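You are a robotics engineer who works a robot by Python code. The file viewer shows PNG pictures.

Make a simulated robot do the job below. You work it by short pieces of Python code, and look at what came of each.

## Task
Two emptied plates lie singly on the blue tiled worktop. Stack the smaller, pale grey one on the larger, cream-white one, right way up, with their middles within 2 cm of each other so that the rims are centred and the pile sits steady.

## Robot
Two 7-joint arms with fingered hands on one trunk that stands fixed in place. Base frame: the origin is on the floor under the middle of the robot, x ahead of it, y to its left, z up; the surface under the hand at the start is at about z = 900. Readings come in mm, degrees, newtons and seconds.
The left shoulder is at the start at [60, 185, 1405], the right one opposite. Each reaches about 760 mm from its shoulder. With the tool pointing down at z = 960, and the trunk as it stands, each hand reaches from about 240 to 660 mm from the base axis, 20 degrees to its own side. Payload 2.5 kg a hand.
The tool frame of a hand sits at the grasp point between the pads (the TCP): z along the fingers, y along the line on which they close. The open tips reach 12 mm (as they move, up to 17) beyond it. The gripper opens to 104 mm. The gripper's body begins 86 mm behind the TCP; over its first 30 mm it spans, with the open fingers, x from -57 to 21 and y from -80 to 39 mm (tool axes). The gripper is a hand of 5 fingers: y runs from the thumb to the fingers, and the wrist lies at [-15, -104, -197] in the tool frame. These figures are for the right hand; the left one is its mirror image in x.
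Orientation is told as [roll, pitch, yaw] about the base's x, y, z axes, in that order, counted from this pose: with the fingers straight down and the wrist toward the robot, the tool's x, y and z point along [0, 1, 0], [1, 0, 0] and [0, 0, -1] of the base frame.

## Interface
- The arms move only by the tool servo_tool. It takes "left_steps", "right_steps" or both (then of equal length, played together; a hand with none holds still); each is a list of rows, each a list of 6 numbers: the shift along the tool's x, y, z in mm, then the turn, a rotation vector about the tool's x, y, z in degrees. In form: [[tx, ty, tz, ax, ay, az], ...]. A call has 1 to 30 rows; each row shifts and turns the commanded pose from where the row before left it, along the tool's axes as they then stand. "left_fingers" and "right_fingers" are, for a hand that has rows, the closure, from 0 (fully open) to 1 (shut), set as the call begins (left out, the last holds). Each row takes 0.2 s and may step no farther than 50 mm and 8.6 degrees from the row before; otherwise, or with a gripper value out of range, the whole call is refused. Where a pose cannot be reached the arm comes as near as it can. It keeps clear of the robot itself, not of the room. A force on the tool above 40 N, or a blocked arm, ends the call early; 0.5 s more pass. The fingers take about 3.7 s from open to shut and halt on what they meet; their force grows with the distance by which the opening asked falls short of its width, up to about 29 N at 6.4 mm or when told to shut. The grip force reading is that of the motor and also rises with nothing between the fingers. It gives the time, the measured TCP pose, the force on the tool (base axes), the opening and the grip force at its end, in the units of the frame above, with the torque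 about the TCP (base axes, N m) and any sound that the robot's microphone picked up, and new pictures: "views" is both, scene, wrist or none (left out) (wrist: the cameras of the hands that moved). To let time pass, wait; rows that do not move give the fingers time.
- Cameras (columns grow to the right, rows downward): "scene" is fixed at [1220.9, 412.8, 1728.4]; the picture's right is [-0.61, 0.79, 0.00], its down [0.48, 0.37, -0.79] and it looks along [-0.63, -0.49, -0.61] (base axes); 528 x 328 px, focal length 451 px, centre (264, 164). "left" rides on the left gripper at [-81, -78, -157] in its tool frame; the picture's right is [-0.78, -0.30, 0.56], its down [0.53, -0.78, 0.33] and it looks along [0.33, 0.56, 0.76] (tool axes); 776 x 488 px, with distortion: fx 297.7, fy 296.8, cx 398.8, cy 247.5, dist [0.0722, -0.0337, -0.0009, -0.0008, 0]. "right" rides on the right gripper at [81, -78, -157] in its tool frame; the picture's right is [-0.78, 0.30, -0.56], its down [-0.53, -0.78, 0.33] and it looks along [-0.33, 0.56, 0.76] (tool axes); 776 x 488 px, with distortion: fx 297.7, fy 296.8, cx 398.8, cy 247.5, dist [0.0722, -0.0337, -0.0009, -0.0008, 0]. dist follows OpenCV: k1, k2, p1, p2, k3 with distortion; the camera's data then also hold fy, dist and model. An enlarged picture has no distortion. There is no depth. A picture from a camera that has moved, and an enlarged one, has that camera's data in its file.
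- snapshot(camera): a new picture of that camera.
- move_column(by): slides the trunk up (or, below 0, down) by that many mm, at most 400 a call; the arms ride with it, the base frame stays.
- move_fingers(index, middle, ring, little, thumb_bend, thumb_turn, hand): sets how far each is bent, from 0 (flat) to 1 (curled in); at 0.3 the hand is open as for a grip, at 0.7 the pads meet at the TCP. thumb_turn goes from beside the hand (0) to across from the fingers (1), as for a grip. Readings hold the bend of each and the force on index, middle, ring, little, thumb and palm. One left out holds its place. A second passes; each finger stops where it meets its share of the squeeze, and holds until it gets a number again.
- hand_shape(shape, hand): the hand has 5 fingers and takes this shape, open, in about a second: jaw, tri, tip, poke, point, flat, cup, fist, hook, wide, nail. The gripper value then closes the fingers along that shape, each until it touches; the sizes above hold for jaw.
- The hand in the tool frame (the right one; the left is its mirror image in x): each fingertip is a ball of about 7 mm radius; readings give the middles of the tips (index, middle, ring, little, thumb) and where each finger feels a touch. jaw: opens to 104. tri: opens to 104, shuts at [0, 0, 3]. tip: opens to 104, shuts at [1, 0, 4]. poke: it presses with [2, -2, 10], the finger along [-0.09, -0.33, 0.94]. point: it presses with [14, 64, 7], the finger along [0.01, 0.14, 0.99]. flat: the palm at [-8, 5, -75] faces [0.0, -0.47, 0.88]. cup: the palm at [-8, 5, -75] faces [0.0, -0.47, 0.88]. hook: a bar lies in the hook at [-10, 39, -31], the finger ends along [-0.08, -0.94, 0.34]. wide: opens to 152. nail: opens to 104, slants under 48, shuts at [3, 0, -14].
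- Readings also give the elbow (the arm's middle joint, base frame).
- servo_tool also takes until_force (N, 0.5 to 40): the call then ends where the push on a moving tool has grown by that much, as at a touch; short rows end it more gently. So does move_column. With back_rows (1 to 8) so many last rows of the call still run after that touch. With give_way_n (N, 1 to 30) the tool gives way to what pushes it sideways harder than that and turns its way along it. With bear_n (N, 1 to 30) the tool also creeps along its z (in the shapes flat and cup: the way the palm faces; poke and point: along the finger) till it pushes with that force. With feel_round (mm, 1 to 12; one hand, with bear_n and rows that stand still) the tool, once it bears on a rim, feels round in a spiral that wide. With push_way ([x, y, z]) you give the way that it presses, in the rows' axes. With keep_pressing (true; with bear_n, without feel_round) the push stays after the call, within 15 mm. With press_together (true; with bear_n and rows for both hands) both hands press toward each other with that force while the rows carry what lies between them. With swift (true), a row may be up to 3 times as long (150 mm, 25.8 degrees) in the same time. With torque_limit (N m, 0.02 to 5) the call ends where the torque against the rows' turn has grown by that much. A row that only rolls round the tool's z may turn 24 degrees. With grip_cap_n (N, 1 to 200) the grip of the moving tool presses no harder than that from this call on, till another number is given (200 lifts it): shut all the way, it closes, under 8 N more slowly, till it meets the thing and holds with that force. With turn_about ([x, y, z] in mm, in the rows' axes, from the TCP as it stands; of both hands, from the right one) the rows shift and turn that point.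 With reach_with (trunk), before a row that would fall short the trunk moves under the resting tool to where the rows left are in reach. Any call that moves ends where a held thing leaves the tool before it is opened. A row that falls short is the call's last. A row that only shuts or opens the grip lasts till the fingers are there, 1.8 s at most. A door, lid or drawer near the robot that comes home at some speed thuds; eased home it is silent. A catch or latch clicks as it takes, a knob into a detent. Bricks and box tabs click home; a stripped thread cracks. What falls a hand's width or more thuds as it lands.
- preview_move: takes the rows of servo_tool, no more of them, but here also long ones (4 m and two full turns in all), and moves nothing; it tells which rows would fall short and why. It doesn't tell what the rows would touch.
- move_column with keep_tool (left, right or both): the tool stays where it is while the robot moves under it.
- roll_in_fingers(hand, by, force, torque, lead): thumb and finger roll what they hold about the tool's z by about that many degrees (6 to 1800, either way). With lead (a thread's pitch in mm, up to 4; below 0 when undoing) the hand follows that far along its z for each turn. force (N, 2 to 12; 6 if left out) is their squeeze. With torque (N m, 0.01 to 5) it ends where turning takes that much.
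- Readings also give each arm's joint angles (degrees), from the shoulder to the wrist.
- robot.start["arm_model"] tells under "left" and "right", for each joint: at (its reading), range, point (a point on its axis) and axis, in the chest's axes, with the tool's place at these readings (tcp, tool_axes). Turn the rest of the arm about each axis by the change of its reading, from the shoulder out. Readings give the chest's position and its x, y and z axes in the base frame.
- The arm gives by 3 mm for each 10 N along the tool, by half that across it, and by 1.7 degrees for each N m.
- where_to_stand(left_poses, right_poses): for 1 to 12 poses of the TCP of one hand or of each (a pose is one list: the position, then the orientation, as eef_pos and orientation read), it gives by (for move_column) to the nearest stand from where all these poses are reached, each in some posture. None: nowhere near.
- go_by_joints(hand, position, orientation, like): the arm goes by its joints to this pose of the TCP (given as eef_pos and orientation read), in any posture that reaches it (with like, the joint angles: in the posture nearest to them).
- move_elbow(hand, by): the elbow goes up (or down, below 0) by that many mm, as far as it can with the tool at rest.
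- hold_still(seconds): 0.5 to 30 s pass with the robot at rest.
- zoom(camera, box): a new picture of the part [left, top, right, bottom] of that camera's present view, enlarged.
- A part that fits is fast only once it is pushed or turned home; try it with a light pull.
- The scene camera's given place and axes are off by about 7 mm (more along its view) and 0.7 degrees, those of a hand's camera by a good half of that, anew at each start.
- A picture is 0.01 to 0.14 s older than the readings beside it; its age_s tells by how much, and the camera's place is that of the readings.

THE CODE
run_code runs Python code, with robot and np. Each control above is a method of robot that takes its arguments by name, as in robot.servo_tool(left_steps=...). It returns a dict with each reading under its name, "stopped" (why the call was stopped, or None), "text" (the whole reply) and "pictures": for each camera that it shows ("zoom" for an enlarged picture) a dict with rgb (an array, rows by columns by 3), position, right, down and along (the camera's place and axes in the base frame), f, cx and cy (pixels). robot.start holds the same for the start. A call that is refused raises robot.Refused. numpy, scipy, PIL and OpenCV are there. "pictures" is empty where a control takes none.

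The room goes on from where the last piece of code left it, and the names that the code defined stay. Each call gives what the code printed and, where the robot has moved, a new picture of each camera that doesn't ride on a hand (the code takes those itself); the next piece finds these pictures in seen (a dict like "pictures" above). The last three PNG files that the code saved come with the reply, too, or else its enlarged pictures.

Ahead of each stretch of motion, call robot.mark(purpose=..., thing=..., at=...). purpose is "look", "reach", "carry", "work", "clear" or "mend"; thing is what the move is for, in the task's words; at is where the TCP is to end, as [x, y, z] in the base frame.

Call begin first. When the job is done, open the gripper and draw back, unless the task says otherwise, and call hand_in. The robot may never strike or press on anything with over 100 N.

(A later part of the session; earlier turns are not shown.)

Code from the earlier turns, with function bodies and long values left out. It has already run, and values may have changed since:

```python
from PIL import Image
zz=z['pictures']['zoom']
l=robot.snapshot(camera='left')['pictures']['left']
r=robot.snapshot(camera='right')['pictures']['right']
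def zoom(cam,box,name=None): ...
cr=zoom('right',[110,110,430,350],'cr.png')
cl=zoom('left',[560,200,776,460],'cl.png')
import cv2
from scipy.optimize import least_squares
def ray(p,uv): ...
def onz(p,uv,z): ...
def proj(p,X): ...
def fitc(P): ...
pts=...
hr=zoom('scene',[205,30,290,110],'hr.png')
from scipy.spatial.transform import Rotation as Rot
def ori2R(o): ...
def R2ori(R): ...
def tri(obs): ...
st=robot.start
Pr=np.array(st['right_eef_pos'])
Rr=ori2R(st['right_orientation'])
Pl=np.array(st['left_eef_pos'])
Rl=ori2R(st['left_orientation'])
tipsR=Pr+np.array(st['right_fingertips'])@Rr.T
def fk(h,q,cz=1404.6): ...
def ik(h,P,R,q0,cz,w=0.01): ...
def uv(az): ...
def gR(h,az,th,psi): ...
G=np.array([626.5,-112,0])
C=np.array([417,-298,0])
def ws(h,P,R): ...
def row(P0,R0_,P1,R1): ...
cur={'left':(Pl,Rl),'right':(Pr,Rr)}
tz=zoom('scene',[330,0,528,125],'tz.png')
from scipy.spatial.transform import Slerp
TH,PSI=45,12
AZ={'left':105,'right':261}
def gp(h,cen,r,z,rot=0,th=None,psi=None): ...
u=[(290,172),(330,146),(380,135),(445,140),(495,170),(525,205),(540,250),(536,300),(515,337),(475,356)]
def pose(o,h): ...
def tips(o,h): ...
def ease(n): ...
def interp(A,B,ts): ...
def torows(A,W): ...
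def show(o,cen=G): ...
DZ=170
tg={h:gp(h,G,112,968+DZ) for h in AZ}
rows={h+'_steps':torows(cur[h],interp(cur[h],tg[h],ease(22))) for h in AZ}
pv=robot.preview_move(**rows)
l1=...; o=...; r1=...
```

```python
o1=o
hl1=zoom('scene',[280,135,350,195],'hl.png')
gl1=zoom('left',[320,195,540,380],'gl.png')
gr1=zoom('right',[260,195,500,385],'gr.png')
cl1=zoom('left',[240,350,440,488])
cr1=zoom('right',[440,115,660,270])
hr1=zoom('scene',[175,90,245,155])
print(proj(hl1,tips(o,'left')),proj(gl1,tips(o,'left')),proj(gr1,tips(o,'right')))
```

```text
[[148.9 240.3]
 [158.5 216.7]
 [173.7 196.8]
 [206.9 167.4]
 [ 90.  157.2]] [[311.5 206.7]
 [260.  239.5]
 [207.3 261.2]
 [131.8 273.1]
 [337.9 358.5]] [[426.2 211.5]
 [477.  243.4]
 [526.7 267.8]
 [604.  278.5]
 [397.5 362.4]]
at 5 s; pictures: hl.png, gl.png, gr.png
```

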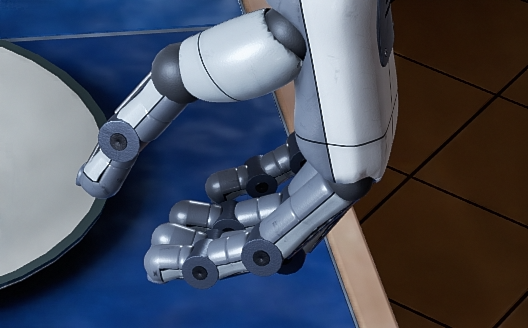

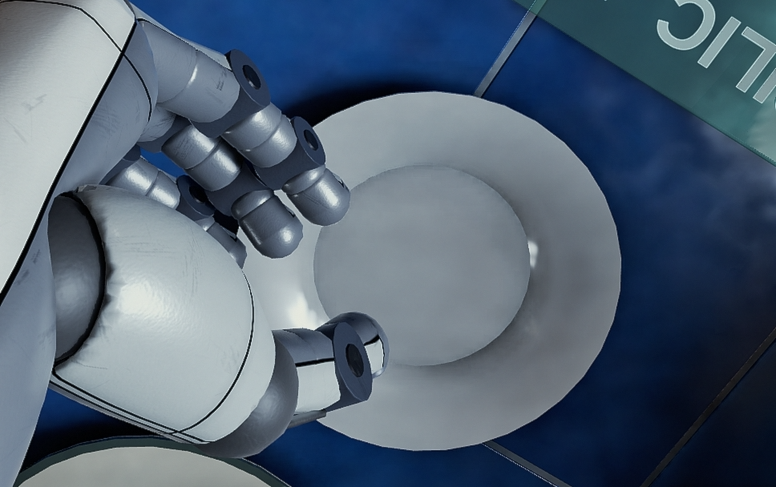

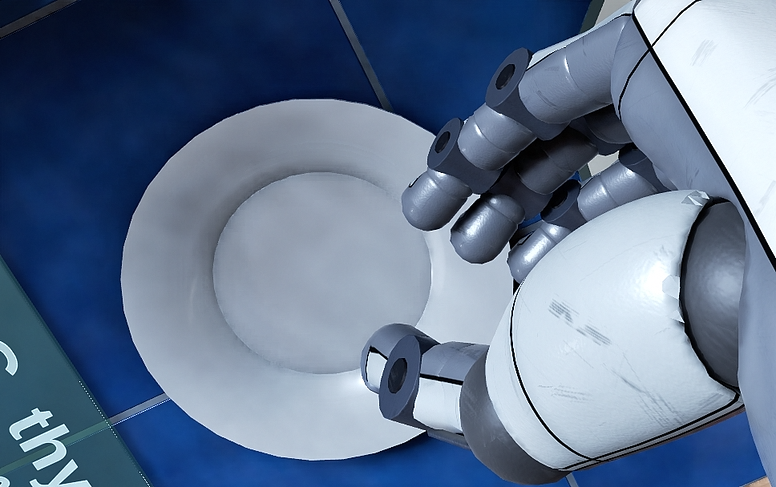

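```python
Image.fromarray(cl1['rgb']).save('cl.png');Image.fromarray(cr1['rgb']).save('cr.png');Image.fromarray(hr1['rgb']).save('hr.png')
```

```text
at 5 s; pictures: cl.png, cr.png, hr.png
```

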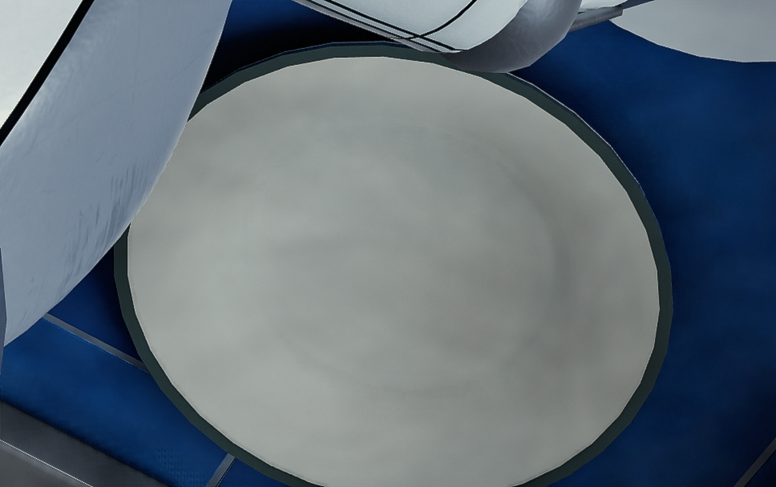

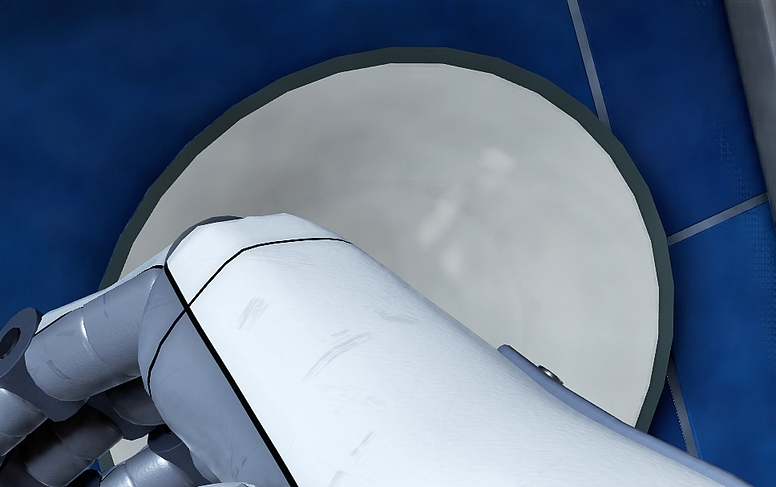

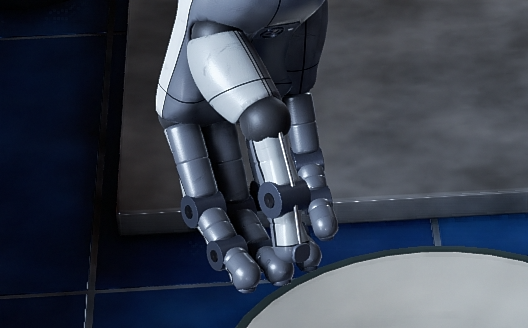

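```python
circ=[] # (name,cam,pic,uv)
for n,d in pts.items():
    for k,(p,u) in d.items(): circ.append((n,k,p,u))
circ+=[('g_rim','l',gl1,[(315,125),(350,106),(392,95),(435,91),(477,96),(520,111),(555,134),(585,165),(607,200),(618,236),(621,278),(612,322),(594,360),(565,393),(530,421),(488,440),(445,450),(400,448),(358,438),(322,423)]),
('g_well','l',gl1,[(348,190),(380,172),(420,165),(465,173),(500,196),(522,228),(530,265),(520,308),(492,343),(455,362),(420,366),(314,262),(320,300)]),
('g_rim','r',gr1,[(435,134),(400,115),(360,102),(315,98),(262,105),(220,122),(175,155),(148,186),(129,230),(121,280),(129,335),(148,373),(176,406),(212,433),(255,452),(302,460),(350,458),(395,446),(425,432)]),
('g_well','r',gr1,[(385,189),(355,176),(322,172),(280,180),(243,202),(220,236),(213,275),(223,316),(250,351),(290,371),(325,374),(360,369),(431,270),(424,307)]),
('c_in','l',cl1,[(190,122),(230,92),(280,69),(335,58),(385,56),(440,63),(510,86),(560,119),(600,156),(630,197),(650,243),(659,290),(658,335),(645,378),(622,418),(590,450),(548,476),(128,235),(130,287),(147,338),(173,386),(210,427),(255,459),(305,483)]),
('c_in','r',cr1,[(122,270),(135,240),(160,196),(195,157),(237,122),(285,94),(340,72),(390,63),(443,64),(497,75),(545,96),(585,130),(618,168),(641,212),(654,258),(659,305),(657,350),(648,392),(637,424)])]
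feat={'A':[('l',l,(674,144)),('r',r,(375,110)),('l',l1,(518,393)),('r',r1,(340,153)),('s',zz,(90,212.5))],
'B':[('r',r,(442,292)),('r',r1,(588,28)),('s',zz,(103,50))],
'D':[('l',cl,(261,438)),('l',l1,(391,23)),('r',r1,(465,408)),('s',zz,(455,187))]}
known=[('l',gl1,(323,199),tips(o1,'left')[0]),('l',gl1,(274,231),tips(o1,'left')[1]),('r',gr1,(429,204),tips(o1,'right')[0]),('r',gr1,(478,237),tips(o1,'right')[1]),
('s',hl1,(163,263),tips(o1,'left')[0]),('s',hl1,(186,217),tips(o1,'left')[2]),('s',hl1,(222,188),tips(o1,'left')[3]),('s',hr1,(245,275),tips(o1,'right')[0]),('s',hr1,(278,269),tips(o1,'right')[1]),('s',hr1,(325,224),tips(o1,'right')[3]),('s',hr,(219,284),tipsR[0]),('s',hr,(199,279),tipsR[1])]
def corr(p,d):
    M=np.c_[p['right'],p['down'],p['along']];q=dict(p);q['position']=np.array(p['position'])+M@d[:3]
    M2=M@Rot.from_rotvec(d[3:],degrees=True).as_matrix();q['right'],q['down'],q['along']=M2.T;return q
def unpack(x):
    D={'s':x[0:6],'l':x[6:12],'r':x[12:18]}
    cc={'g_rim':(x[18],x[19],x[20],x[21]),'g_well':(x[18],x[19],x[22],x[23]),'c_in':(x[24],x[25],x[26],x[27]),'c_out':(x[24],x[25],x[28],x[29])}
    F={n:np.array([x[31+2*i],x[32+2*i],x[30]]) for i,n in enumerate(feat)}
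    return D,cc,F
def BA(x):
    D,cc,F=unpack(x);e=[]
    for n,k,p,u in circ:
        c=cc[n];e.append((np.hypot(*(onz(corr(p,D[k]),u,c[2])[:,:2]-c[:2]).T)-c[3])/1.5)
    for n,ob in feat.items():
        for k,p,u in ob: e.append((onz(corr(p,D[k]),u,F[n][2])[0,:2]-F[n][:2])/2)
    for k,p,u,X in known:
        q=corr(p,D[k]);d=ray(q,u)[0];d/=np.linalg.norm(d);v=X-q['position'];e.append((v-d*(v@d))/1.5)
    e+=[D['s'][:3]/6,D['s'][3:]/0.5,D['l'][:3]/3,D['l'][3:]/0.3,D['r'][:3]/3,D['r'][3:]/0.3]
    return np.concatenate(e)
x0=np.r_[np.zeros(18),626,-112,922,105,904,61,417,-298,921,121,921,128,900,707,-301,463,-541,400,9]
sol=least_squares(BA,x0);D,cc,F=unpack(sol.x);sd=np.sqrt(np.diag(np.linalg.inv(sol.jac.T@sol.jac)))
print({k:v.round(2).tolist() for k,v in D.items()});print({k:np.round(v,1).tolist() for k,v in cc.items()});print(F,np.std(sol.fun),sd[18:31])
P,R=pose(o1,'left')
for n,a,b in [('tip',(163,263),(323,199)),('DIP',(200,274),(311,141)),('PIP',(261,258),(252,76)),('tIP',(119,141),(354,360))]:
    X,e=tri([(corr(hl1,D['s']),a),(corr(gl1,D['l']),b)]);print(n,((X-P)@R),e)
P,R=pose(o1,'right')
for n,a,b in [('tip',(245,275),(429,204)),('DIP',(214,255),(442,141)),('PIP',(188,212),(506,76)),('tIP',(269,200),(397,374))]:
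    X,e=tri([(corr(hr1,D['s']),a),(corr(gr1,D['r']),b)]);print(n,((X-P)@R),e)
```

```text
{'s': [10.94, -17.84, 17.05, -0.78, -0.81, 1.3], 'l': [-23.78, -3.28, 22.94, -1.54, 2.92, -0.97], 'r': [-2.99, -0.72, 15.48, 0.27, -0.6, 0.39]}
{'g_rim': [625.4, -113.1, 917.0, 103.1], 'g_well': [625.4, -113.1, 899.8, 60.0], 'c_in': [421.8, -296.7, 915.9, 119.9], 'c_out': [421.8, -296.7, 915.5, 127.3]}
{'A': array([ 698.6, -290.6,  919.1]), 'B': array([ 471.8, -514. ,  919.1]), 'D': array([469.9,  60.7, 919.1])} 6.985049892662922 [0.3 0.3 0.6 0.2 0.6 0.2 0.5 0.4 0.7 0.2 0.7 0.3 1. ]
tip [ 8.4 30.7 13.5] [2.5, 2.5]
DIP [ 0.7 39.6  0.7] [2.1, 2.1]
PIP [ -1.7  46.3 -24.6] [1.8, 1.8]
tIP [  6.2 -18.1  -9.1] [4.3, 4.3]
tip [ 8.3 20.9  5.2] [3.5, 3.5]
DIP [16.9 28.2 -9. ] [3.9, 3.9]
PIP [ 19.2  34.1 -33. ] [3.6, 3.6]
tIP [  9.7 -27.1 -14.8] [5.4, 5.4]
at 5 s; pictures: none, as the robot has not moved
```

```python
for n,ob in feat.items(): print(n,[onz(p,u,900)[0,:2].round().tolist() for k,p,u in ob])
feat['D']=[f for f in feat['D'] if np.linalg.norm(onz(f[1],f[2],900)[0,:2]-[400,9])<40]
sol=least_squares(BA,x0);D,cc,F=unpack(sol.x);sd=np.sqrt(np.diag(np.linalg.inv(sol.jac.T@sol.jac)))
print({k:v.round(2).tolist() for k,v in D.items()});print({k:np.round(v,1).tolist() for k,v in cc.items()});print(F,np.std(sol.fun),sd[18:31])
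P,R=pose(o1,'left')
for n,a,b in [('tip',(163,263),(323,199)),('DIP',(200,274),(311,141)),('PIP',(261,258),(252,76)),('tIP',(119,141),(354,360))]:
    X,e=tri([(corr(hl1,D['s']),a),(corr(gl1,D['l']),b)]);print(n,((X-P)@R),e)
P,R=pose(o1,'right')
for n,a,b in [('tip',(245,275),(429,204)),('DIP',(214,255),(442,141)),('PIP',(188,212),(506,76)),('tIP',(269,200),(397,374))]:
    X,e=tri([(corr(hr1,D['s']),a),(corr(gr1,D['r']),b)]);print(n,((X-P)@R),e)
```

```text
A [[707.0, -300.0], [706.0, -304.0], [706.0, -294.0], [702.0, -304.0], [712.0, -291.0]]
B [[463.0, -541.0], [461.0, -542.0], [473.0, -523.0]]
D [[401.0, 7.0], [636.0, 247.0], [392.0, 13.0], [409.0, 27.0]]
{'s': [-0.68, -0.97, 13.5, 0.4, -0.23, -0.42], 'l': [-2.42, 0.67, -6.14, -0.11, -0.01, 0.25], 'r': [-0.61, 3.06, 3.59, 0.42, -0.3, -0.15]}
{'g_rim': [622.2, -111.4, 921.6, 105.4], 'g_well': [622.2, -111.4, 903.9, 61.2], 'c_in': [413.0, -298.4, 921.5, 122.5], 'c_out': [413.0, -298.4, 921.3, 128.6]}
{'A': array([ 704.3, -301.8,  898.2]), 'B': array([ 463.8, -539. ,  898.2]), 'D': array([396. ,  10.8, 898.2])} 0.5027955448227764 [0.3 0.3 0.6 0.2 0.6 0.2 0.5 0.4 0.7 0.2 0.7 0.3 1. ]
tip [-6.8 19.2  3.6] [0.2, 0.2]
DIP [-15.2  27.8  -9.5] [0.4, 0.4]
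PIP [-18.2  34.3 -34.7] [0.1, 0.1]
tIP [-10.  -30.9 -17.7] [0.1, 0.1]
tip [ 7.5 19.1  3.5] [0.2, 0.2]
DIP [ 16.1  27.5 -10.4] [0.3, 0.3]
PIP [ 18.3  34.9 -34.7] [0.1, 0.1]
tIP [ 10.1 -30.7 -17.1] [0.4, 0.4]
at 5 s; pictures: none, as the robot has not moved
```

```python
G=np.array([622.5,-111.5,0]);C=np.array([413.5,-298.4,0])
robot.mark(purpose='reach',thing='smaller, pale grey plate',at=[612.,-200.,924.])
o=robot.move_column(by=-185);show(o,G);o2=o
l2=robot.snapshot(camera='left')['pictures']['left'];r2=robot.snapshot(camera='right')['pictures']['right']
def ring(c,n=72): 
    a=np.linspace(0,2*np.pi,n,endpoint=False);return np.c_[c[0]+c[3]*np.cos(a),c[1]+c[3]*np.sin(a),np.full(n,c[2])]
def overlay(p,k,Xs,name):
    im=p['rgb'].copy()
    for X in Xs:
        for u in proj(corr(p,D[k]),X):
            if abs(u).max()<5000: cv2.circle(im,(int(round(u[0])),int(round(u[1]))),1,(255,0,0),-1)
    Image.fromarray(im).save(name)
gl2=zoom('left',[260,220,660,488]);gr2=zoom('right',[140,220,540,488])
overlay(gl2,'l',[ring(cc['g_rim']),ring(cc['g_well'])],'l.png');overlay(gr2,'r',[ring(cc['g_rim']),ring(cc['g_well'])],'r.png')
```

```text
stopped None t 8.3 chest [0.5, -0.9, 1218.8]
left [597.1, -3.6, 955.4] [-12.0, 45.2, 105.0] F [0.5, 1.0, 0.4] T [-0.02, -0.01, -0.01] open 23.6 grip 0.1 ff [0.0, 0.0, 0.0, 0.0, 0.0, 0.1] bend [0.61, 0.61, 0.61, 0.61, 0.61, 1.0]
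   tips r [122.7 120.5 123.2 134.9  94.8] az [100.4 108.2 115.6 122.6 102.9] z [939.7 938.5 937.2 941.4 967.4]
   tool tips [[-5.8, 19.3, 4.2], [10.9, 18.7, 2.9], [26.7, 20.2, 0.0], [42.6, 22.5, -11.9], [0.5, -19.8, 2.9]] q [64.3, 0.5, -44.4, 52.0, 38.4, -91.9, 146.7] elbow [309.1, 173.4, 1116.5]
right [610.1, -224.4, 951.5] [12.1, 44.9, -99.1] F [-0.2, 0.2, -0.4] T [0.0, -0.02, 0.01] open 23.5 grip 0.1 ff [0.0, 0.0, 0.0, 0.0, 0.0, 0.0] bend [0.61, 0.61, 0.61, 0.61, 0.61, 1.0]
   tips r [125.9 123.  124.6 136.9  97.5] az [266.5 258.7 251.4 244.4 264.6] z [936.5 933.8 933.3 938.2 963.9]
   tool tips [[6.1, 19.0, 3.6], [-11.3, 19.2, 3.5], [-26.8, 19.5, 0.6], [-42.8, 22.0, -12.4], [0.1, -20.2, 2.7]] q [61.3, 23.9, -29.4, 50.4, 42.7, -92.5, 112.8] elbow [289.3, -283.4, 1115.8]
at 8 s; pictures: scene, l.png, r.png
```

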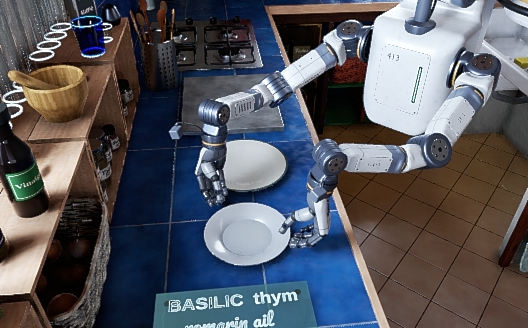

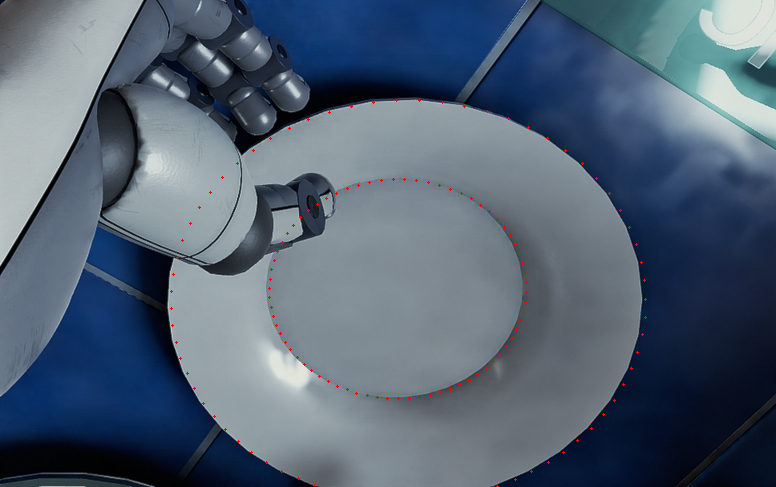

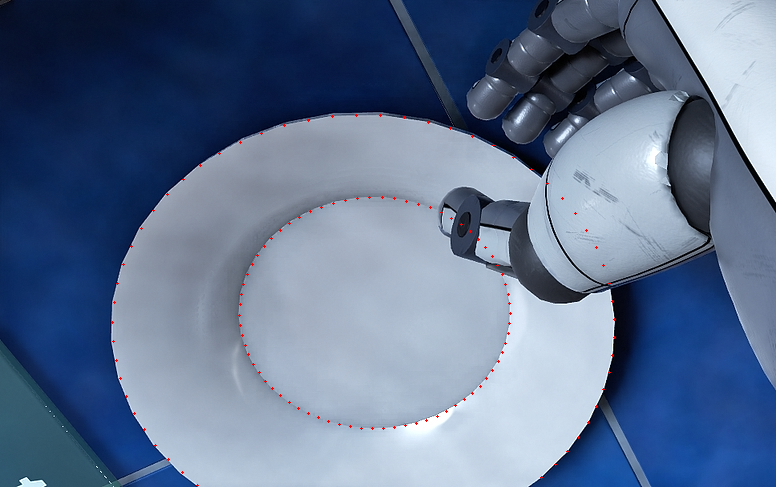

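```python
TT={'right':np.array([[6,19.2,3.8],[-11.1,19,3.4],[-26.8,19.9,0.3],[-42.7,22.2,-12.1],[-0.2,-20,2.8]])}
TT['left']=TT['right']*[-1,1,1]
NEAR=185
def grip(h,cen,r,zlow,half=80,th=41,psi=2,lam=7,near=None):
    near=NEAR if near is None else near
    az=near+(half if h=='right' else -half)
    R=Rot.from_rotvec(np.cross([0,0,1.],uv(near))*np.radians(lam)).as_matrix()@gR(h,az,th,psi)
    T=TT[h]@R.T
    ref=T[0]*0.65+T[1]*0.35
    P=np.array([cen[0],cen[1],0])+r*uv(az)-ref;P[2]=zlow-T[:4,2].min()
    return P,R
now={h:pose(o2,h) for h in AZ}
for half in (78,80,82,84):
    rows={}
    for h in AZ:
        A=grip(h,G,116,910,half);B=grip(h,G,101.5,908,half)
        rows[h+'_steps']=torows(now[h],[A,B])
        T=B[0]+TT[h]@B[1].T;d=T[:,:2]-G[:2]
        q,e=ik(h,*B,np.array(o2[h+'_joint angles']),1219)
        print(half,h,B[0],R2ori(B[1]),'r',np.hypot(*d.T),'fwd',-d@uv(NEAR)[:2],'z',T[:,2],'q',q,round(e,1))
    print(robot.preview_move(**rows)['text'][:80])
```

```text
78 left [594.3 -26.2 925.4] [-11.2  42.1 100.9] r [101.8 101.9 107.1 121.6  73.3] fwd [-15.3 -31.9 -47.8 -66.6 -18.6] z [910.7 908.6 908.  913.2 936.8] q [ 65.6  -5.1 -47.1  41.6  37.3 -87.4 141.6] 0.0
78 right [ 609.6 -200.4  925.4] [ 11.2  42.1 -90.9] r [101.8 101.9 107.1 121.6  73.3] fwd [-15.3 -31.9 -47.8 -66.6 -18.6] z [910.7 908.6 908.  913.2 936.8] q [ 62.5  19.8 -32.8  43.9  41.6 -88.8 104.6] 0.0
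every row is in reach
left fingertips at the last pose, as now bent (base frame)
80 left [597.3 -25.3 925.4] [-11.3  41.8  98.9] r [101.8 101.9 107.1 121.5  73.2] fwd [-11.8 -28.5 -44.5 -63.  -16.1] z [910.7 908.6 908.  913.2 936.7] q [ 66.6  -5.6 -47.1  38.9  37.8 -86.3 138.4] 0.0
80 right [ 612.7 -200.8  925.4] [ 11.3  41.8 -88.9] r [101.8 101.9 107.1 121.5  73.2] fwd [-11.8 -28.5 -44.5 -63.  -16.1] z [910.7 908.6 908.  913.2 936.7] q [ 64.1  18.9 -33.2  40.4  41.6 -87.7 101.3] 0.0
every row is in reach
left fingertips at the last pose, as now bent (base frame)
82 left [600.4 -24.5 925.4] [-11.3  41.6  96.9] r [101.8 101.9 107.1 121.5  73.1] fwd [ -8.3 -25.  -41.  -59.3 -13.6] z [910.7 908.6 908.  913.2 936.6] q [ 67.8  -6.4 -47.   35.8  38.2 -85.2 135.1] 0.0
82 right [ 615.8 -201.   925.4] [ 11.3  41.6 -86.9] r [101.8 101.9 107.1 121.5  73.1] fwd [ -8.3 -25.  -41.  -59.3 -13.6] z [910.7 908.6 908.  913.2 936.6] q [ 65.9  17.8 -33.5  36.3  41.5 -86.5  97.9] 0.0
every row is in reach
left fingertips at the last pose, as now bent (base frame)
84 left [603.4 -23.9 925.3] [-11.3  41.4  94.9] r [101.8 101.9 107.1 121.5  72.9] fwd [ -4.7 -21.6 -37.6 -55.6 -11.1] z [910.7 908.6 908.  913.3 936.4] q [ 69.1  -7.3 -46.7  32.1  38.6 -83.8 131.6] 0.0
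84 right [ 618.9 -201.1  925.3] [ 11.3  41.4 -84.9] r [101.8 101.9 107.1 121.5  72.9] fwd [ -4.7 -21.6 -37.6 -55.6 -11.1] z [910.7 908.6 908.  913.3 936.4] q [ 68.   16.4 -33.7  31.6  41.4 -85.   94.1] 0.0
every row is in reach
left fingertips at the last pose, as now bent (base frame)
at 8 s; pictures: scene
```

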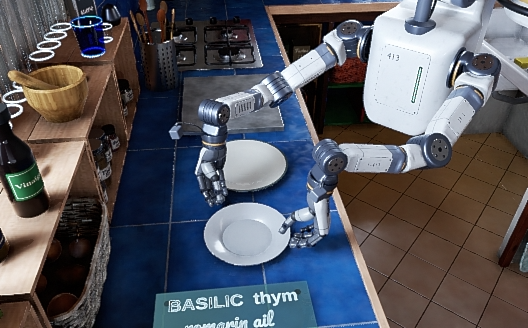

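```python
HALF=85
A={h:grip(h,G,116,909.5,HALF) for h in AZ}
rows={h+'_steps':torows(now[h],interp(now[h],A[h],ease(6))) for h in AZ}
assert 'every row is in reach' in robot.preview_move(**rows)['text']
robot.mark(purpose='reach',thing='smaller, pale grey plate',at=[float(v) for v in grip('right',G,101.5,908,HALF)[0]])
o=robot.servo_tool(**rows,until_force=5);show(o,G)
if not o['stopped']:
    B={h:grip(h,G,101.5,908,HALF) for h in AZ}
    rows={h+'_steps':torows(pose(o,h),interp(pose(o,h),B[h],ease(4))) for h in AZ}
    o=robot.servo_tool(**rows,until_force=5);show(o,G)
o3=o
gl3=zoom('left',[260,190,660,488]);gr3=zoom('right',[140,190,540,488]);gs3=zoom('scene',[180,175,330,275],'s.png')
overlay(gl3,'l',[ring(cc['g_rim']),ring(cc['g_well'])],'l.png');overlay(gr3,'r',[ring(cc['g_rim']),ring(cc['g_well'])],'r.png')
```

```text
stopped None t 10.2 chest [0.3, -0.9, 1219.2]
left [602.6, -8.6, 926.3] [-11.2, 40.9, 94.1] F [0.3, -0.6, 0.8] T [-0.01, 0.0, -0.01] open 23.4 grip 0.0 ff [0.0, 0.4, 0.0, 0.1, 0.0, 0.0] bend [0.61, 0.61, 0.61, 0.61, 0.61, 1.0]
   tips r [116.8 116.5 122.2 135.7  88. ] az [ 97.  105.  112.6 118.8 102.2] z [911.4 910.1 909.2 914.1 937. ]
   tool tips [[-5.8, 19.3, 4.2], [10.4, 18.4, 3.5], [26.7, 20.2, 0.0], [42.6, 22.5, -11.9], [0.5, -19.8, 2.9]] q [69.8, -3.5, -53.1, 35.1, 45.3, -83.7, 131.9] elbow [316.3, 154.0, 1139.7]
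right [620.7, -216.2, 927.9] [10.9, 41.3, -83.9] F [0.3, 0.0, -0.4] T [-0.05, -0.03, -0.02] open 23.5 grip 0.0 ff [0.0, 0.0, 0.1, 0.0, 0.0, 0.1] bend [0.61, 0.61, 0.61, 0.61, 0.61, 1.0]
   tips r [116.8 117.  121.3 135.8  87.9] az [273.  264.6 257.3 251.2 268. ] z [913.6 911.  910.8 916.4 939.3]
   tool tips [[6.1, 19.0, 3.6], [-11.3, 19.2, 3.5], [-26.8, 19.5, 0.6], [-42.8, 22.0, -12.4], [0.1, -20.2, 2.7]] q [70.7, 16.2, -33.8, 25.3, 41.7, -83.4, 89.3] elbow [312.2, -252.7, 1149.0]
   left_touch [None, [12.9, 37.9, 0.0], None, None, None]
   left joints allow a turn about the tool's z of [160.0, -10.0]
   right joints allow a turn about the tool's z of [0.0, -110.0]
stopped None t 11.6 chest [0.2, -0.8, 1218.6]
left [604.7, -24.6, 926.2] [-11.6, 41.2, 93.7] F [0.2, 1.9, 1.0] T [0.08, 0.01, -0.01] open 23.9 grip 0.1 ff [0.4, 2.4, 0.0, 0.1, 0.0, 0.0] bend [0.6, 0.62, 0.61, 0.61, 0.61, 1.0]
   tips r [101.6 100.4 106.6 120.7  72. ] az [ 96.7 106.1 114.8 121.5 103.3] z [910.9 909.9 908.9 913.7 937. ]
   tool tips [[-6.2, 20.3, 3.9], [10.4, 18.4, 3.5], [26.7, 20.2, 0.0], [42.6, 22.5, -11.9], [0.5, -19.8, 2.9]] q [72.8, -6.0, -59.7, 30.0, 51.6, -80.3, 132.6] elbow [316.9, 141.1, 1150.6]
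right [619.7, -199.4, 927.4] [11.5, 41.3, -83.6] F [-0.1, -2.8, 1.5] T [-0.13, 0.01, 0.0] open 24.0 grip 0.1 ff [0.6, 2.9, 0.1, 0.1, 0.0, 0.0] bend [0.6, 0.62, 0.61, 0.61, 0.61, 1.0]
   tips r [100.2  99.4 105.2 120.3  71.1] az [273.1 263.3 254.8 248.1 266.7] z [912.4 911.3 910.1 915.6 938.8]
   tool tips [[6.2, 19.7, 4.0], [-10.8, 18.0, 3.5], [-26.8, 19.5, 0.6], [-42.8, 22.0, -12.4], [0.1, -20.2, 2.7]] q [68.7, 15.9, -33.8, 29.9, 41.4, -84.4, 92.5] elbow [311.0, -248.8, 1137.5]
   left_touch [[-7.0, 14.5, -0.1], [12.1, 38.0, 0.2], None, None, None]
   right_touch [[6.6, 13.8, 1.2], [-12.7, 38.2, -0.1], None, None, None]
   left joints allow a turn about the tool's z of [160.0, 0.0]
   right joints allow a turn about the tool's z of [0.0, -110.0]
at 12 s; pictures: scene, s.png, l.png, r.png
```

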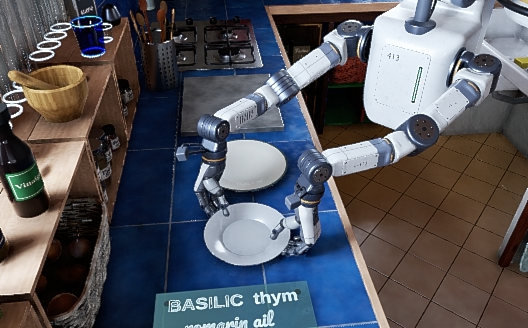

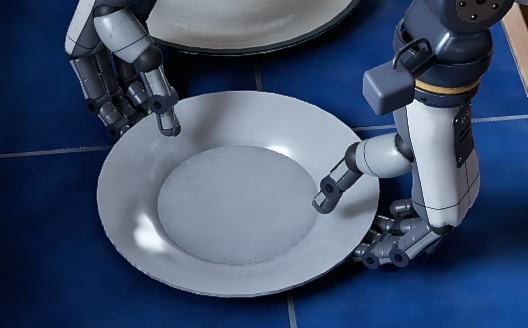

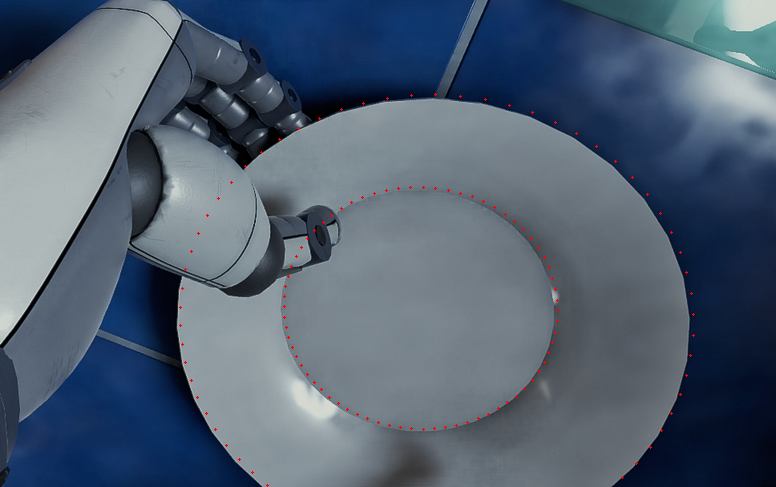

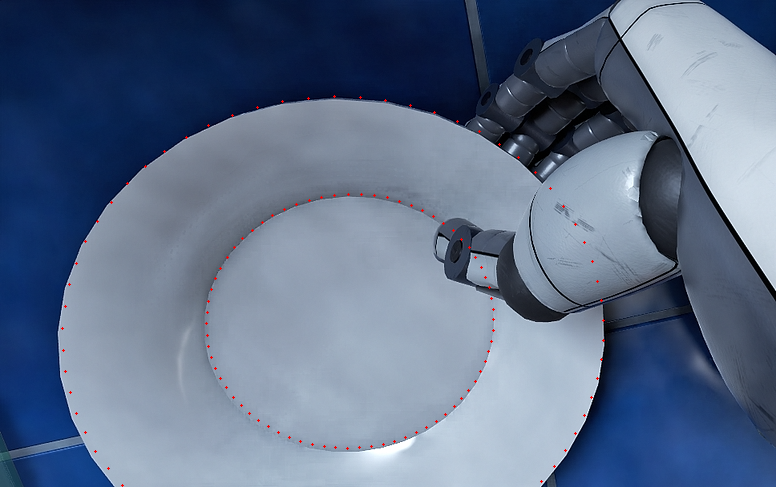

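```python
AZg={'left':NEAR-HALF,'right':NEAR+HALF}
rows={}
for h in AZ:
    P,R=pose(o3,h)
    rows[h+'_steps']=torows((P,R),interp((P,R),(P+3*uv(AZg[h])+[0,0,2 if h=='left' else 1],R),[0.4,0.8,1,1,1,1]))
robot.mark(purpose='reach',thing='smaller, pale grey plate',at=[620.,-202.,928.])
o=robot.servo_tool(**rows,left_fingers=1,right_fingers=1,grip_cap_n=14);show(o,G);o4=o
gl4=zoom('left',[260,190,660,488]);gr4=zoom('right',[140,190,540,488]);gs4=zoom('scene',[180,175,330,275],'s.png')
overlay(gl4,'l',[ring(cc['g_rim']),ring(cc['g_well'])],'l.png');overlay(gr4,'r',[ring(cc['g_rim']),ring(cc['g_well'])],'r.png')
```

```text
stopped None t 13.3 chest [0.7, -0.9, 1218.4]
left [605.9, -21.6, 926.3] [-11.6, 41.3, 93.7] F [0.5, 0.8, 0.8] T [0.0, 0.01, 0.01] open 8.3 grip 10.2 ff [2.9, 2.4, 1.1, 0.0, 5.1, 0.0] bend [0.64, 0.66, 0.67, 0.67, 0.72, 1.0]
   tips r [100.7  99.9 104.1 116.7  90.2] az [ 96.2 105.6 114.8 122.3 100.3] z [913.7 914.7 914.9 919.7 925.8]
   tool tips [[-5.7, 15.7, 4.2], [10.4, 12.9, 2.1], [27.0, 12.3, -1.1], [43.7, 13.1, -11.8], [-0.2, -0.6, 1.2]] q [73.9, -4.3, -65.4, 31.5, 57.3, -79.4, 134.0] elbow [317.3, 148.0, 1152.4]
right [620.0, -203.3, 926.8] [11.5, 41.5, -83.7] F [0.7, -0.8, -0.6] T [0.02, -0.04, 0.02] open 8.4 grip 14.2 ff [5.7, 2.2, 0.7, 0.0, 7.3, 0.0] bend [0.65, 0.66, 0.68, 0.68, 0.73, 1.0]
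   tips r [100.7 100.4 103.9 117.3  92.5] az [272.9 263.5 254.2 247.4 269.2] z [915.7 914.2 915.3 920.1 926.2]
   tool tips [[6.1, 14.5, 3.3], [-10.5, 13.5, 2.8], [-27.1, 11.6, -0.3], [-42.8, 13.2, -11.5], [1.2, 1.0, 0.1]] q [69.1, 15.9, -33.6, 28.8, 41.6, -84.0, 91.7] elbow [311.8, -249.2, 1139.0]
   left_mean force [0.19, 0.26, -0.53]
   left_touch [[-6.7, 11.1, 1.2], [10.8, 8.2, 1.5], [24.2, 6.7, -2.1], None, [-0.3, 5.3, 2.4]]
   right_mean force [0.23, -0.23, -0.4]
   right_touch [[5.9, 10.9, 1.7], [-9.8, 8.4, 1.0], [-25.2, 4.7, -2.4], None, [0.8, 5.7, 2.0]]
   left joints allow a turn about the tool's z of [160.0, 0.0]
   right joints allow a turn about the tool's z of [0.0, -110.0]
at 13 s; pictures: scene, s.png, l.png, r.png
```

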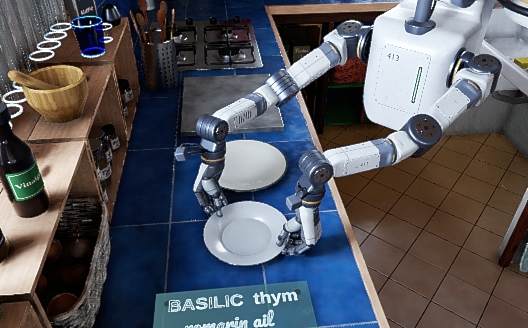

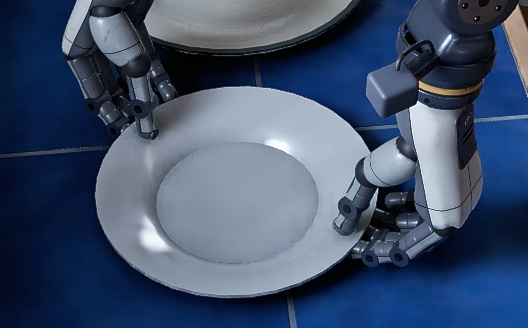

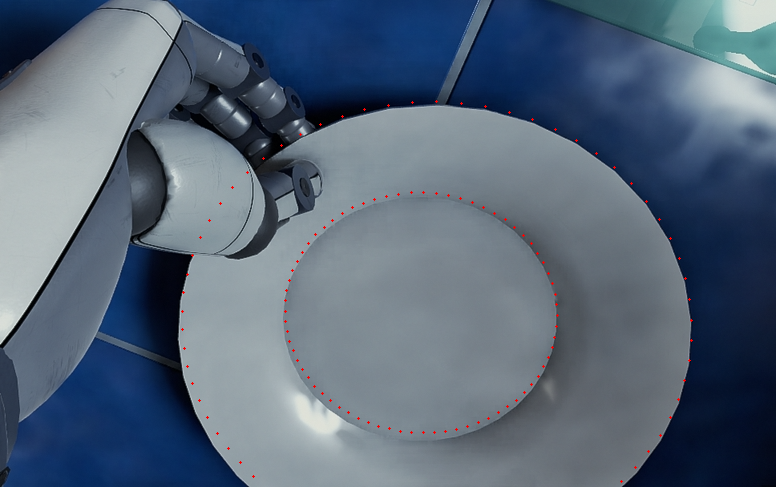

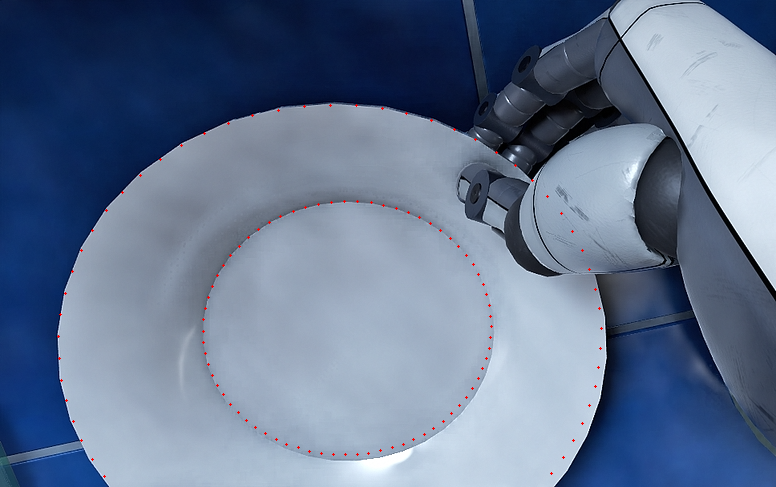

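```python
def rigid(base,c0,c1,rv):
    Q=Rot.from_rotvec(rv,degrees=True).as_matrix() if np.ndim(rv)==1 else rv
    return {h:(c1+Q@(base[h][0]-c0),Q@base[h][1]) for h in base}
base={h:pose(o4,h) for h in AZ};c0=G+[0,0,922]
for rot in (-15,-25,-35):
    W=[rigid(base,c0,c0+[0,0,45],np.zeros(3)),rigid(base,c0,(c0+C+[0,0,922])/2+[0,0,50],np.array([0,0,rot/2])),rigid(base,c0,C+[0,0,967],np.array([0,0,rot])),rigid(base,c0,C+[0,0,928],np.array([0,0,rot]))]
    print(rot,robot.preview_move(**{h+'_steps':torows(base[h],[w[h] for w in W]) for h in AZ})['text'][:200])
W=[rigid(base,c0,c0+np.array([-8*t*t,-6*t*t,45*t]),np.zeros(3)) for t in ease(7)]
robot.mark(purpose='carry',thing='smaller, pale grey plate',at=[375.,-380.,940.])
o=robot.servo_tool(**{h+'_steps':torows(base[h],[w[h] for w in W]) for h in AZ},grip_cap_n=20);show(o,G+[-8,-6,0]);o5=o
gl5=zoom('left',[260,190,660,488],'l.png');gr5=zoom('right',[140,190,540,488],'r.png');gs5=zoom('scene',[180,160,330,260],'s.png')
```

```text
-15 every row is in reach
left fingertips at the last pose, as now bent (base frame): [[428.0, -198.0, 921.0], [411.0, -199.0, 921.0], [395.0, -196.0, 922.0], [379.0, -187.0, 928.0], [421.0, -208.0, 934.0
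-25 every row is in reach
left fingertips at the last pose, as now bent (base frame): [[445.0, -203.0, 921.0], [428.0, -200.0, 921.0], [413.0, -195.0, 922.0], [398.0, -182.0, 928.0], [436.0, -211.0, 934.0
-35 every row is in reach
left fingertips at the last pose, as now bent (base frame): [[462.0, -210.0, 921.0], [445.0, -204.0, 921.0], [431.0, -197.0, 922.0], [419.0, -182.0, 927.0], [451.0, -217.0, 934.0
stopped None t 15.2 chest [0.8, -1.1, 1219.0]
left [596.7, -28.3, 972.0] [-11.6, 41.3, 93.7] F [-0.5, 2.4, -1.2] T [0.06, 0.04, 0.01] open 7.6 grip 20.2 ff [12.1, 5.9, 0.7, 0.0, 16.8, 0.0] bend [0.63, 0.66, 0.69, 0.68, 0.74, 1.0]
   tips r [101.6  97.7 101.9 116.8  94. ] az [ 96.8 107.  116.  123.1  99. ] z [958.7 959.  962.2 966.8 971. ]
   tool tips [[-5.9, 17.3, 3.8], [11.6, 12.3, 4.3], [27.1, 9.6, -0.8], [43.6, 12.2, -12.8], [-3.6, 3.2, -0.8]] q [79.0, -0.4, -71.3, 41.1, 65.1, -84.4, 140.2] elbow [324.0, 164.6, 1171.4]
right [611.9, -209.0, 971.7] [11.4, 41.5, -83.8] F [-0.2, -2.0, -1.8] T [0.0, 0.02, -0.04] open 6.5 grip 20.2 ff [12.5, 4.2, 0.7, 0.0, 15.8, 0.0] bend [0.63, 0.67, 0.7, 0.68, 0.74, 1.0]
   tips r [101.8  98.8 102.1 117.1  94.8] az [273.2 262.9 253.4 247.2 269.8] z [959.2 959.6 962.7 965.1 970.1]
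   tool tips [[6.5, 16.5, 3.5], [-11.1, 12.1, 3.3], [-27.4, 8.6, -1.0], [-42.8, 13.2, -11.5], [2.0, 3.7, -0.7]] q [68.9, 20.2, -32.4, 40.7, 42.5, -93.4, 95.5] elbow [304.9, -269.4, 1142.4]
   left_touch [[-6.7, 13.2, 1.8], [9.8, 8.3, 2.2], [26.7, 5.2, -2.4], None, [-1.9, 8.0, 1.1]]
   right_touch [[6.3, 11.9, 2.3], [-10.1, 8.0, 1.5], [-25.4, 3.8, -2.5], None, [1.4, 8.4, 0.9]]
   left joints allow a turn about the tool's z of [180.0, -10.0]
   right joints allow a turn about the tool's z of [10.0, -120.0]
at 15 s; pictures: scene, l.png, r.png, s.png
```

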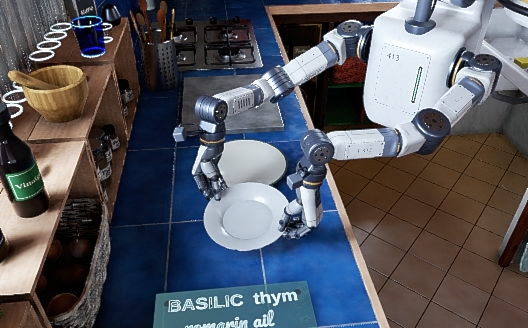

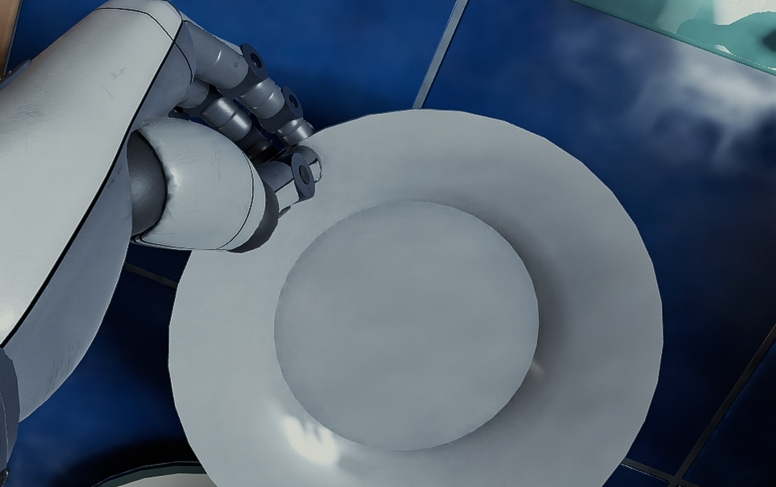

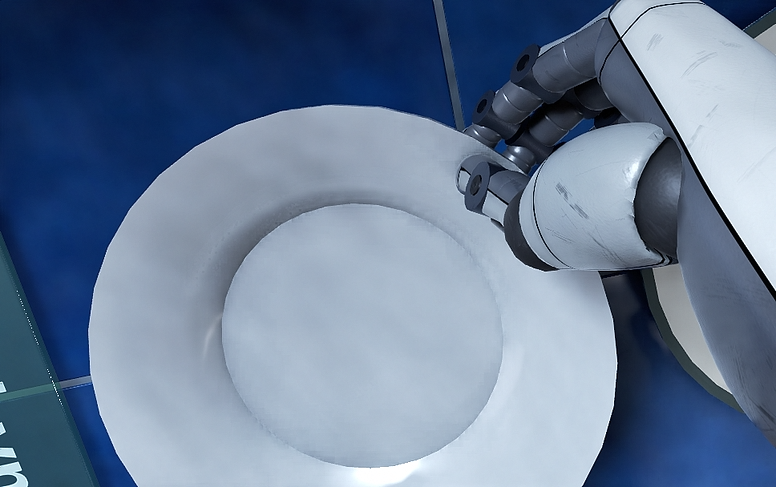

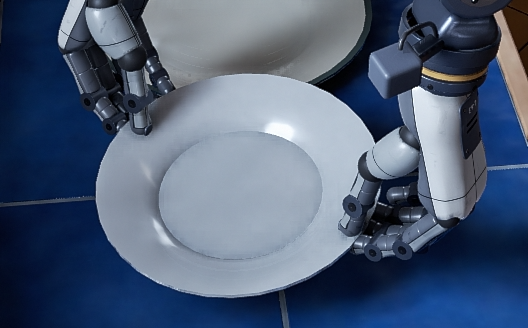

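```python
def fitplate(obs,x0):
    def f(x):
        Q=Rot.from_rotvec([x[3],x[4],0],degrees=True).as_matrix();n=Q[:,2];e=[]
        for name,k,p,u in obs:
            c=x[:3]+n*(0 if name=='rim' else -17.7);r=105.4 if name=='rim' else 61.2
            q=corr(p,D[k]);d=ray(q,u);t=((c-q['position'])@n)/(d@n);X=q['position']+d*t[:,None]
            e.append(np.linalg.norm(X-c,axis=1)-r)
        return np.concatenate(e)
    s_=least_squares(f,x0,loss='soft_l1');return s_.x,np.std(s_.fun)
obs=[('well','l',gl5,[(410,201),(455,208),(495,232),(525,272),(539,322),(530,370),(500,413),(455,442),(400,451),(340,435),(295,392),(274,330),(285,278),(320,233),(365,208)]),
('rim','l',gl5,[(340,121),(375,113),(425,109),(470,112),(515,126),(560,152),(595,182),(630,225),(655,282),(663,335),(658,390),(640,435),(610,475),(200,462),(178,415),(168,355),(174,300)]),
('well','r',gr5,[(360,204),(310,210),(265,237),(235,280),(222,340),(233,392),(265,436),(320,462),(380,467),(440,448),(485,405),(503,345),(494,293),(460,243),(415,214)]),
('rim','r',gr5,[(440,125),(400,112),(335,104),(285,109),(240,124),(195,149),(155,182),(120,228),(98,275),(88,340),(96,400),(115,450),(600,460),(613,410),(614,355),(607,305)]),
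('well','s',gs5,[(159,198),(172,163),(205,139),(248,131),(292,140),(316,163),(322,190),(308,226),(275,251),(235,259),(190,248),(166,224)]),
('rim','s',gs5,[(96,192),(104,155),(120,131),(175,89),(215,77),(255,74),(300,82),(340,101),(365,126),(330,270),(285,290),(230,294),(180,285),(135,262),(106,230)])]
x5,e=fitplate(obs,[614,-117,970,0,0]);print(x5,e)
Q5=Rot.from_rotvec([x5[3],x5[4],0],degrees=True).as_matrix()
def inplate(o,x):
    Q=Rot.from_rotvec([x[3],x[4],0],degrees=True).as_matrix()
    for h in AZ:
        T=(tips(o,h)-x[:3])@Q;print(h,'tips r',np.hypot(T[:,0],T[:,1]),'az',np.degrees(np.arctan2(T[:,1],T[:,0]))%360,'z',T[:,2])
        P,R=pose(o,h)
        tt=[t for t in o.get(h+'_touch',[]) if t is not None]
        if tt:
            T=(P+np.array(tt)@R.T-x[:3])@Q;print('   touch r',np.hypot(T[:,0],T[:,1]),'z',T[:,2])
inplate(o5,x5)
```

```text
[ 610.2 -119.   967.9   -0.6    7.5] 1.292645312207961
left tips r [102.7  97.8 101.2 115.6  94.9] az [ 93.6 103.6 112.9 120.6  96.5] z [ -9.1 -11.  -10.   -7.8   2.7]
   touch r [101.   96.2  99.2  97.1] z [-4.8 -6.5 -5.9 -2.2]
right tips r [100.6  96.7  99.3 113.8  93.4] az [276.3 266.  256.1 249.3 272.2] z [ -8.4 -10.2  -9.4  -9.3   1.7]
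   touch r [97.9 94.9 96.7 95.8] z [-4.6 -6.  -4.7 -2.7]
at 15 s; pictures: none, as the robot has not moved
```

```python
base={h:pose(o5,h) for h in AZ};c0=x5[:3].copy();ROT=-24
c1=C-2.3*uv(NEAR+ROT)+[0,0,957]
W=[]
for t in ease(22):
    c=c0+(c1-c0)*t;c[2]=c0[2]+8*np.sin(np.pi*t)+(c1[2]-c0[2])*t**6
    W.append(rigid(base,c0,c,np.array([0,0,ROT*t])))
rows={h+'_steps':torows(base[h],[w[h] for w in W]) for h in AZ}
assert 'every row is in reach' in robot.preview_move(**rows)['text']
robot.mark(purpose='carry',thing='smaller, pale grey plate',at=[float(v) for v in W[-1]['right'][0]-[0,0,20]])
o=robot.servo_tool(**rows);show(o,C);o6=o
gl6=zoom('left',[230,190,690,488],'l.png');gr6=zoom('right',[110,190,570,488],'r.png');gs6=zoom('scene',[175,105,325,205],'s.png')
```

```text
stopped None t 20.0 chest [0.7, -1.1, 1218.7]
left [441.0, -208.9, 962.4] [-11.3, 41.2, 70.0] F [1.2, 5.7, -2.2] T [-0.03, -0.03, 0.05] open 6.8 grip 19.4 ff [13.5, 7.3, 2.1, 0.1, 20.2, 0.1] bend [0.63, 0.67, 0.69, 0.68, 0.73, 1.0]
   tips r [103.8  99.6 102.4 116.6  96.4] az [68.8 78.7 87.4 95.4 70.9] z [949.4 950.4 951.9 957.4 960.5]
   tool tips [[-6.3, 16.3, 4.3], [11.3, 11.6, 3.6], [26.3, 10.1, -0.1], [43.6, 12.2, -12.8], [-3.2, 3.4, 0.2]] q [80.0, -15.0, -86.1, 58.4, 73.2, -82.2, 150.5] elbow [313.0, 94.6, 1175.6]
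right [379.2, -382.4, 961.3] [11.4, 41.3, -107.7] F [-2.4, -4.8, -1.8] T [-0.02, 0.01, -0.05] open 8.1 grip 19.8 ff [13.0, 5.0, 0.6, 0.0, 16.2, 0.1] bend [0.64, 0.67, 0.69, 0.68, 0.74, 1.0]
   tips r [100.   97.5 101.3 114.4  93.6] az [252.5 242.  232.6 225.6 249.3] z [949.9 949.2 951.  954.7 960.5]
   tool tips [[6.9, 14.7, 3.7], [-11.1, 12.1, 3.3], [-27.3, 10.5, -0.9], [-42.8, 13.2, -11.5], [2.4, 2.8, -0.9]] q [-13.6, 69.8, 19.5, 108.6, 71.6, -90.9, 126.0] elbow [57.7, -439.7, 1129.4]
   left_touch [[-6.8, 13.4, 2.6], [10.6, 8.1, 2.0], [25.9, 4.5, -2.0], None, [-1.0, 7.0, 2.0]]
   right_touch [[7.3, 11.8, 2.8], [-9.9, 7.8, 0.7], [-24.8, 4.2, -2.6], None, [0.4, 8.1, 2.5]]
   left joints allow a turn about the tool's z of [200.0, -20.0]
   right joints allow a turn about the tool's z of [80.0, -250.0]
at 20 s; pictures: scene, l.png, r.png, s.png
```

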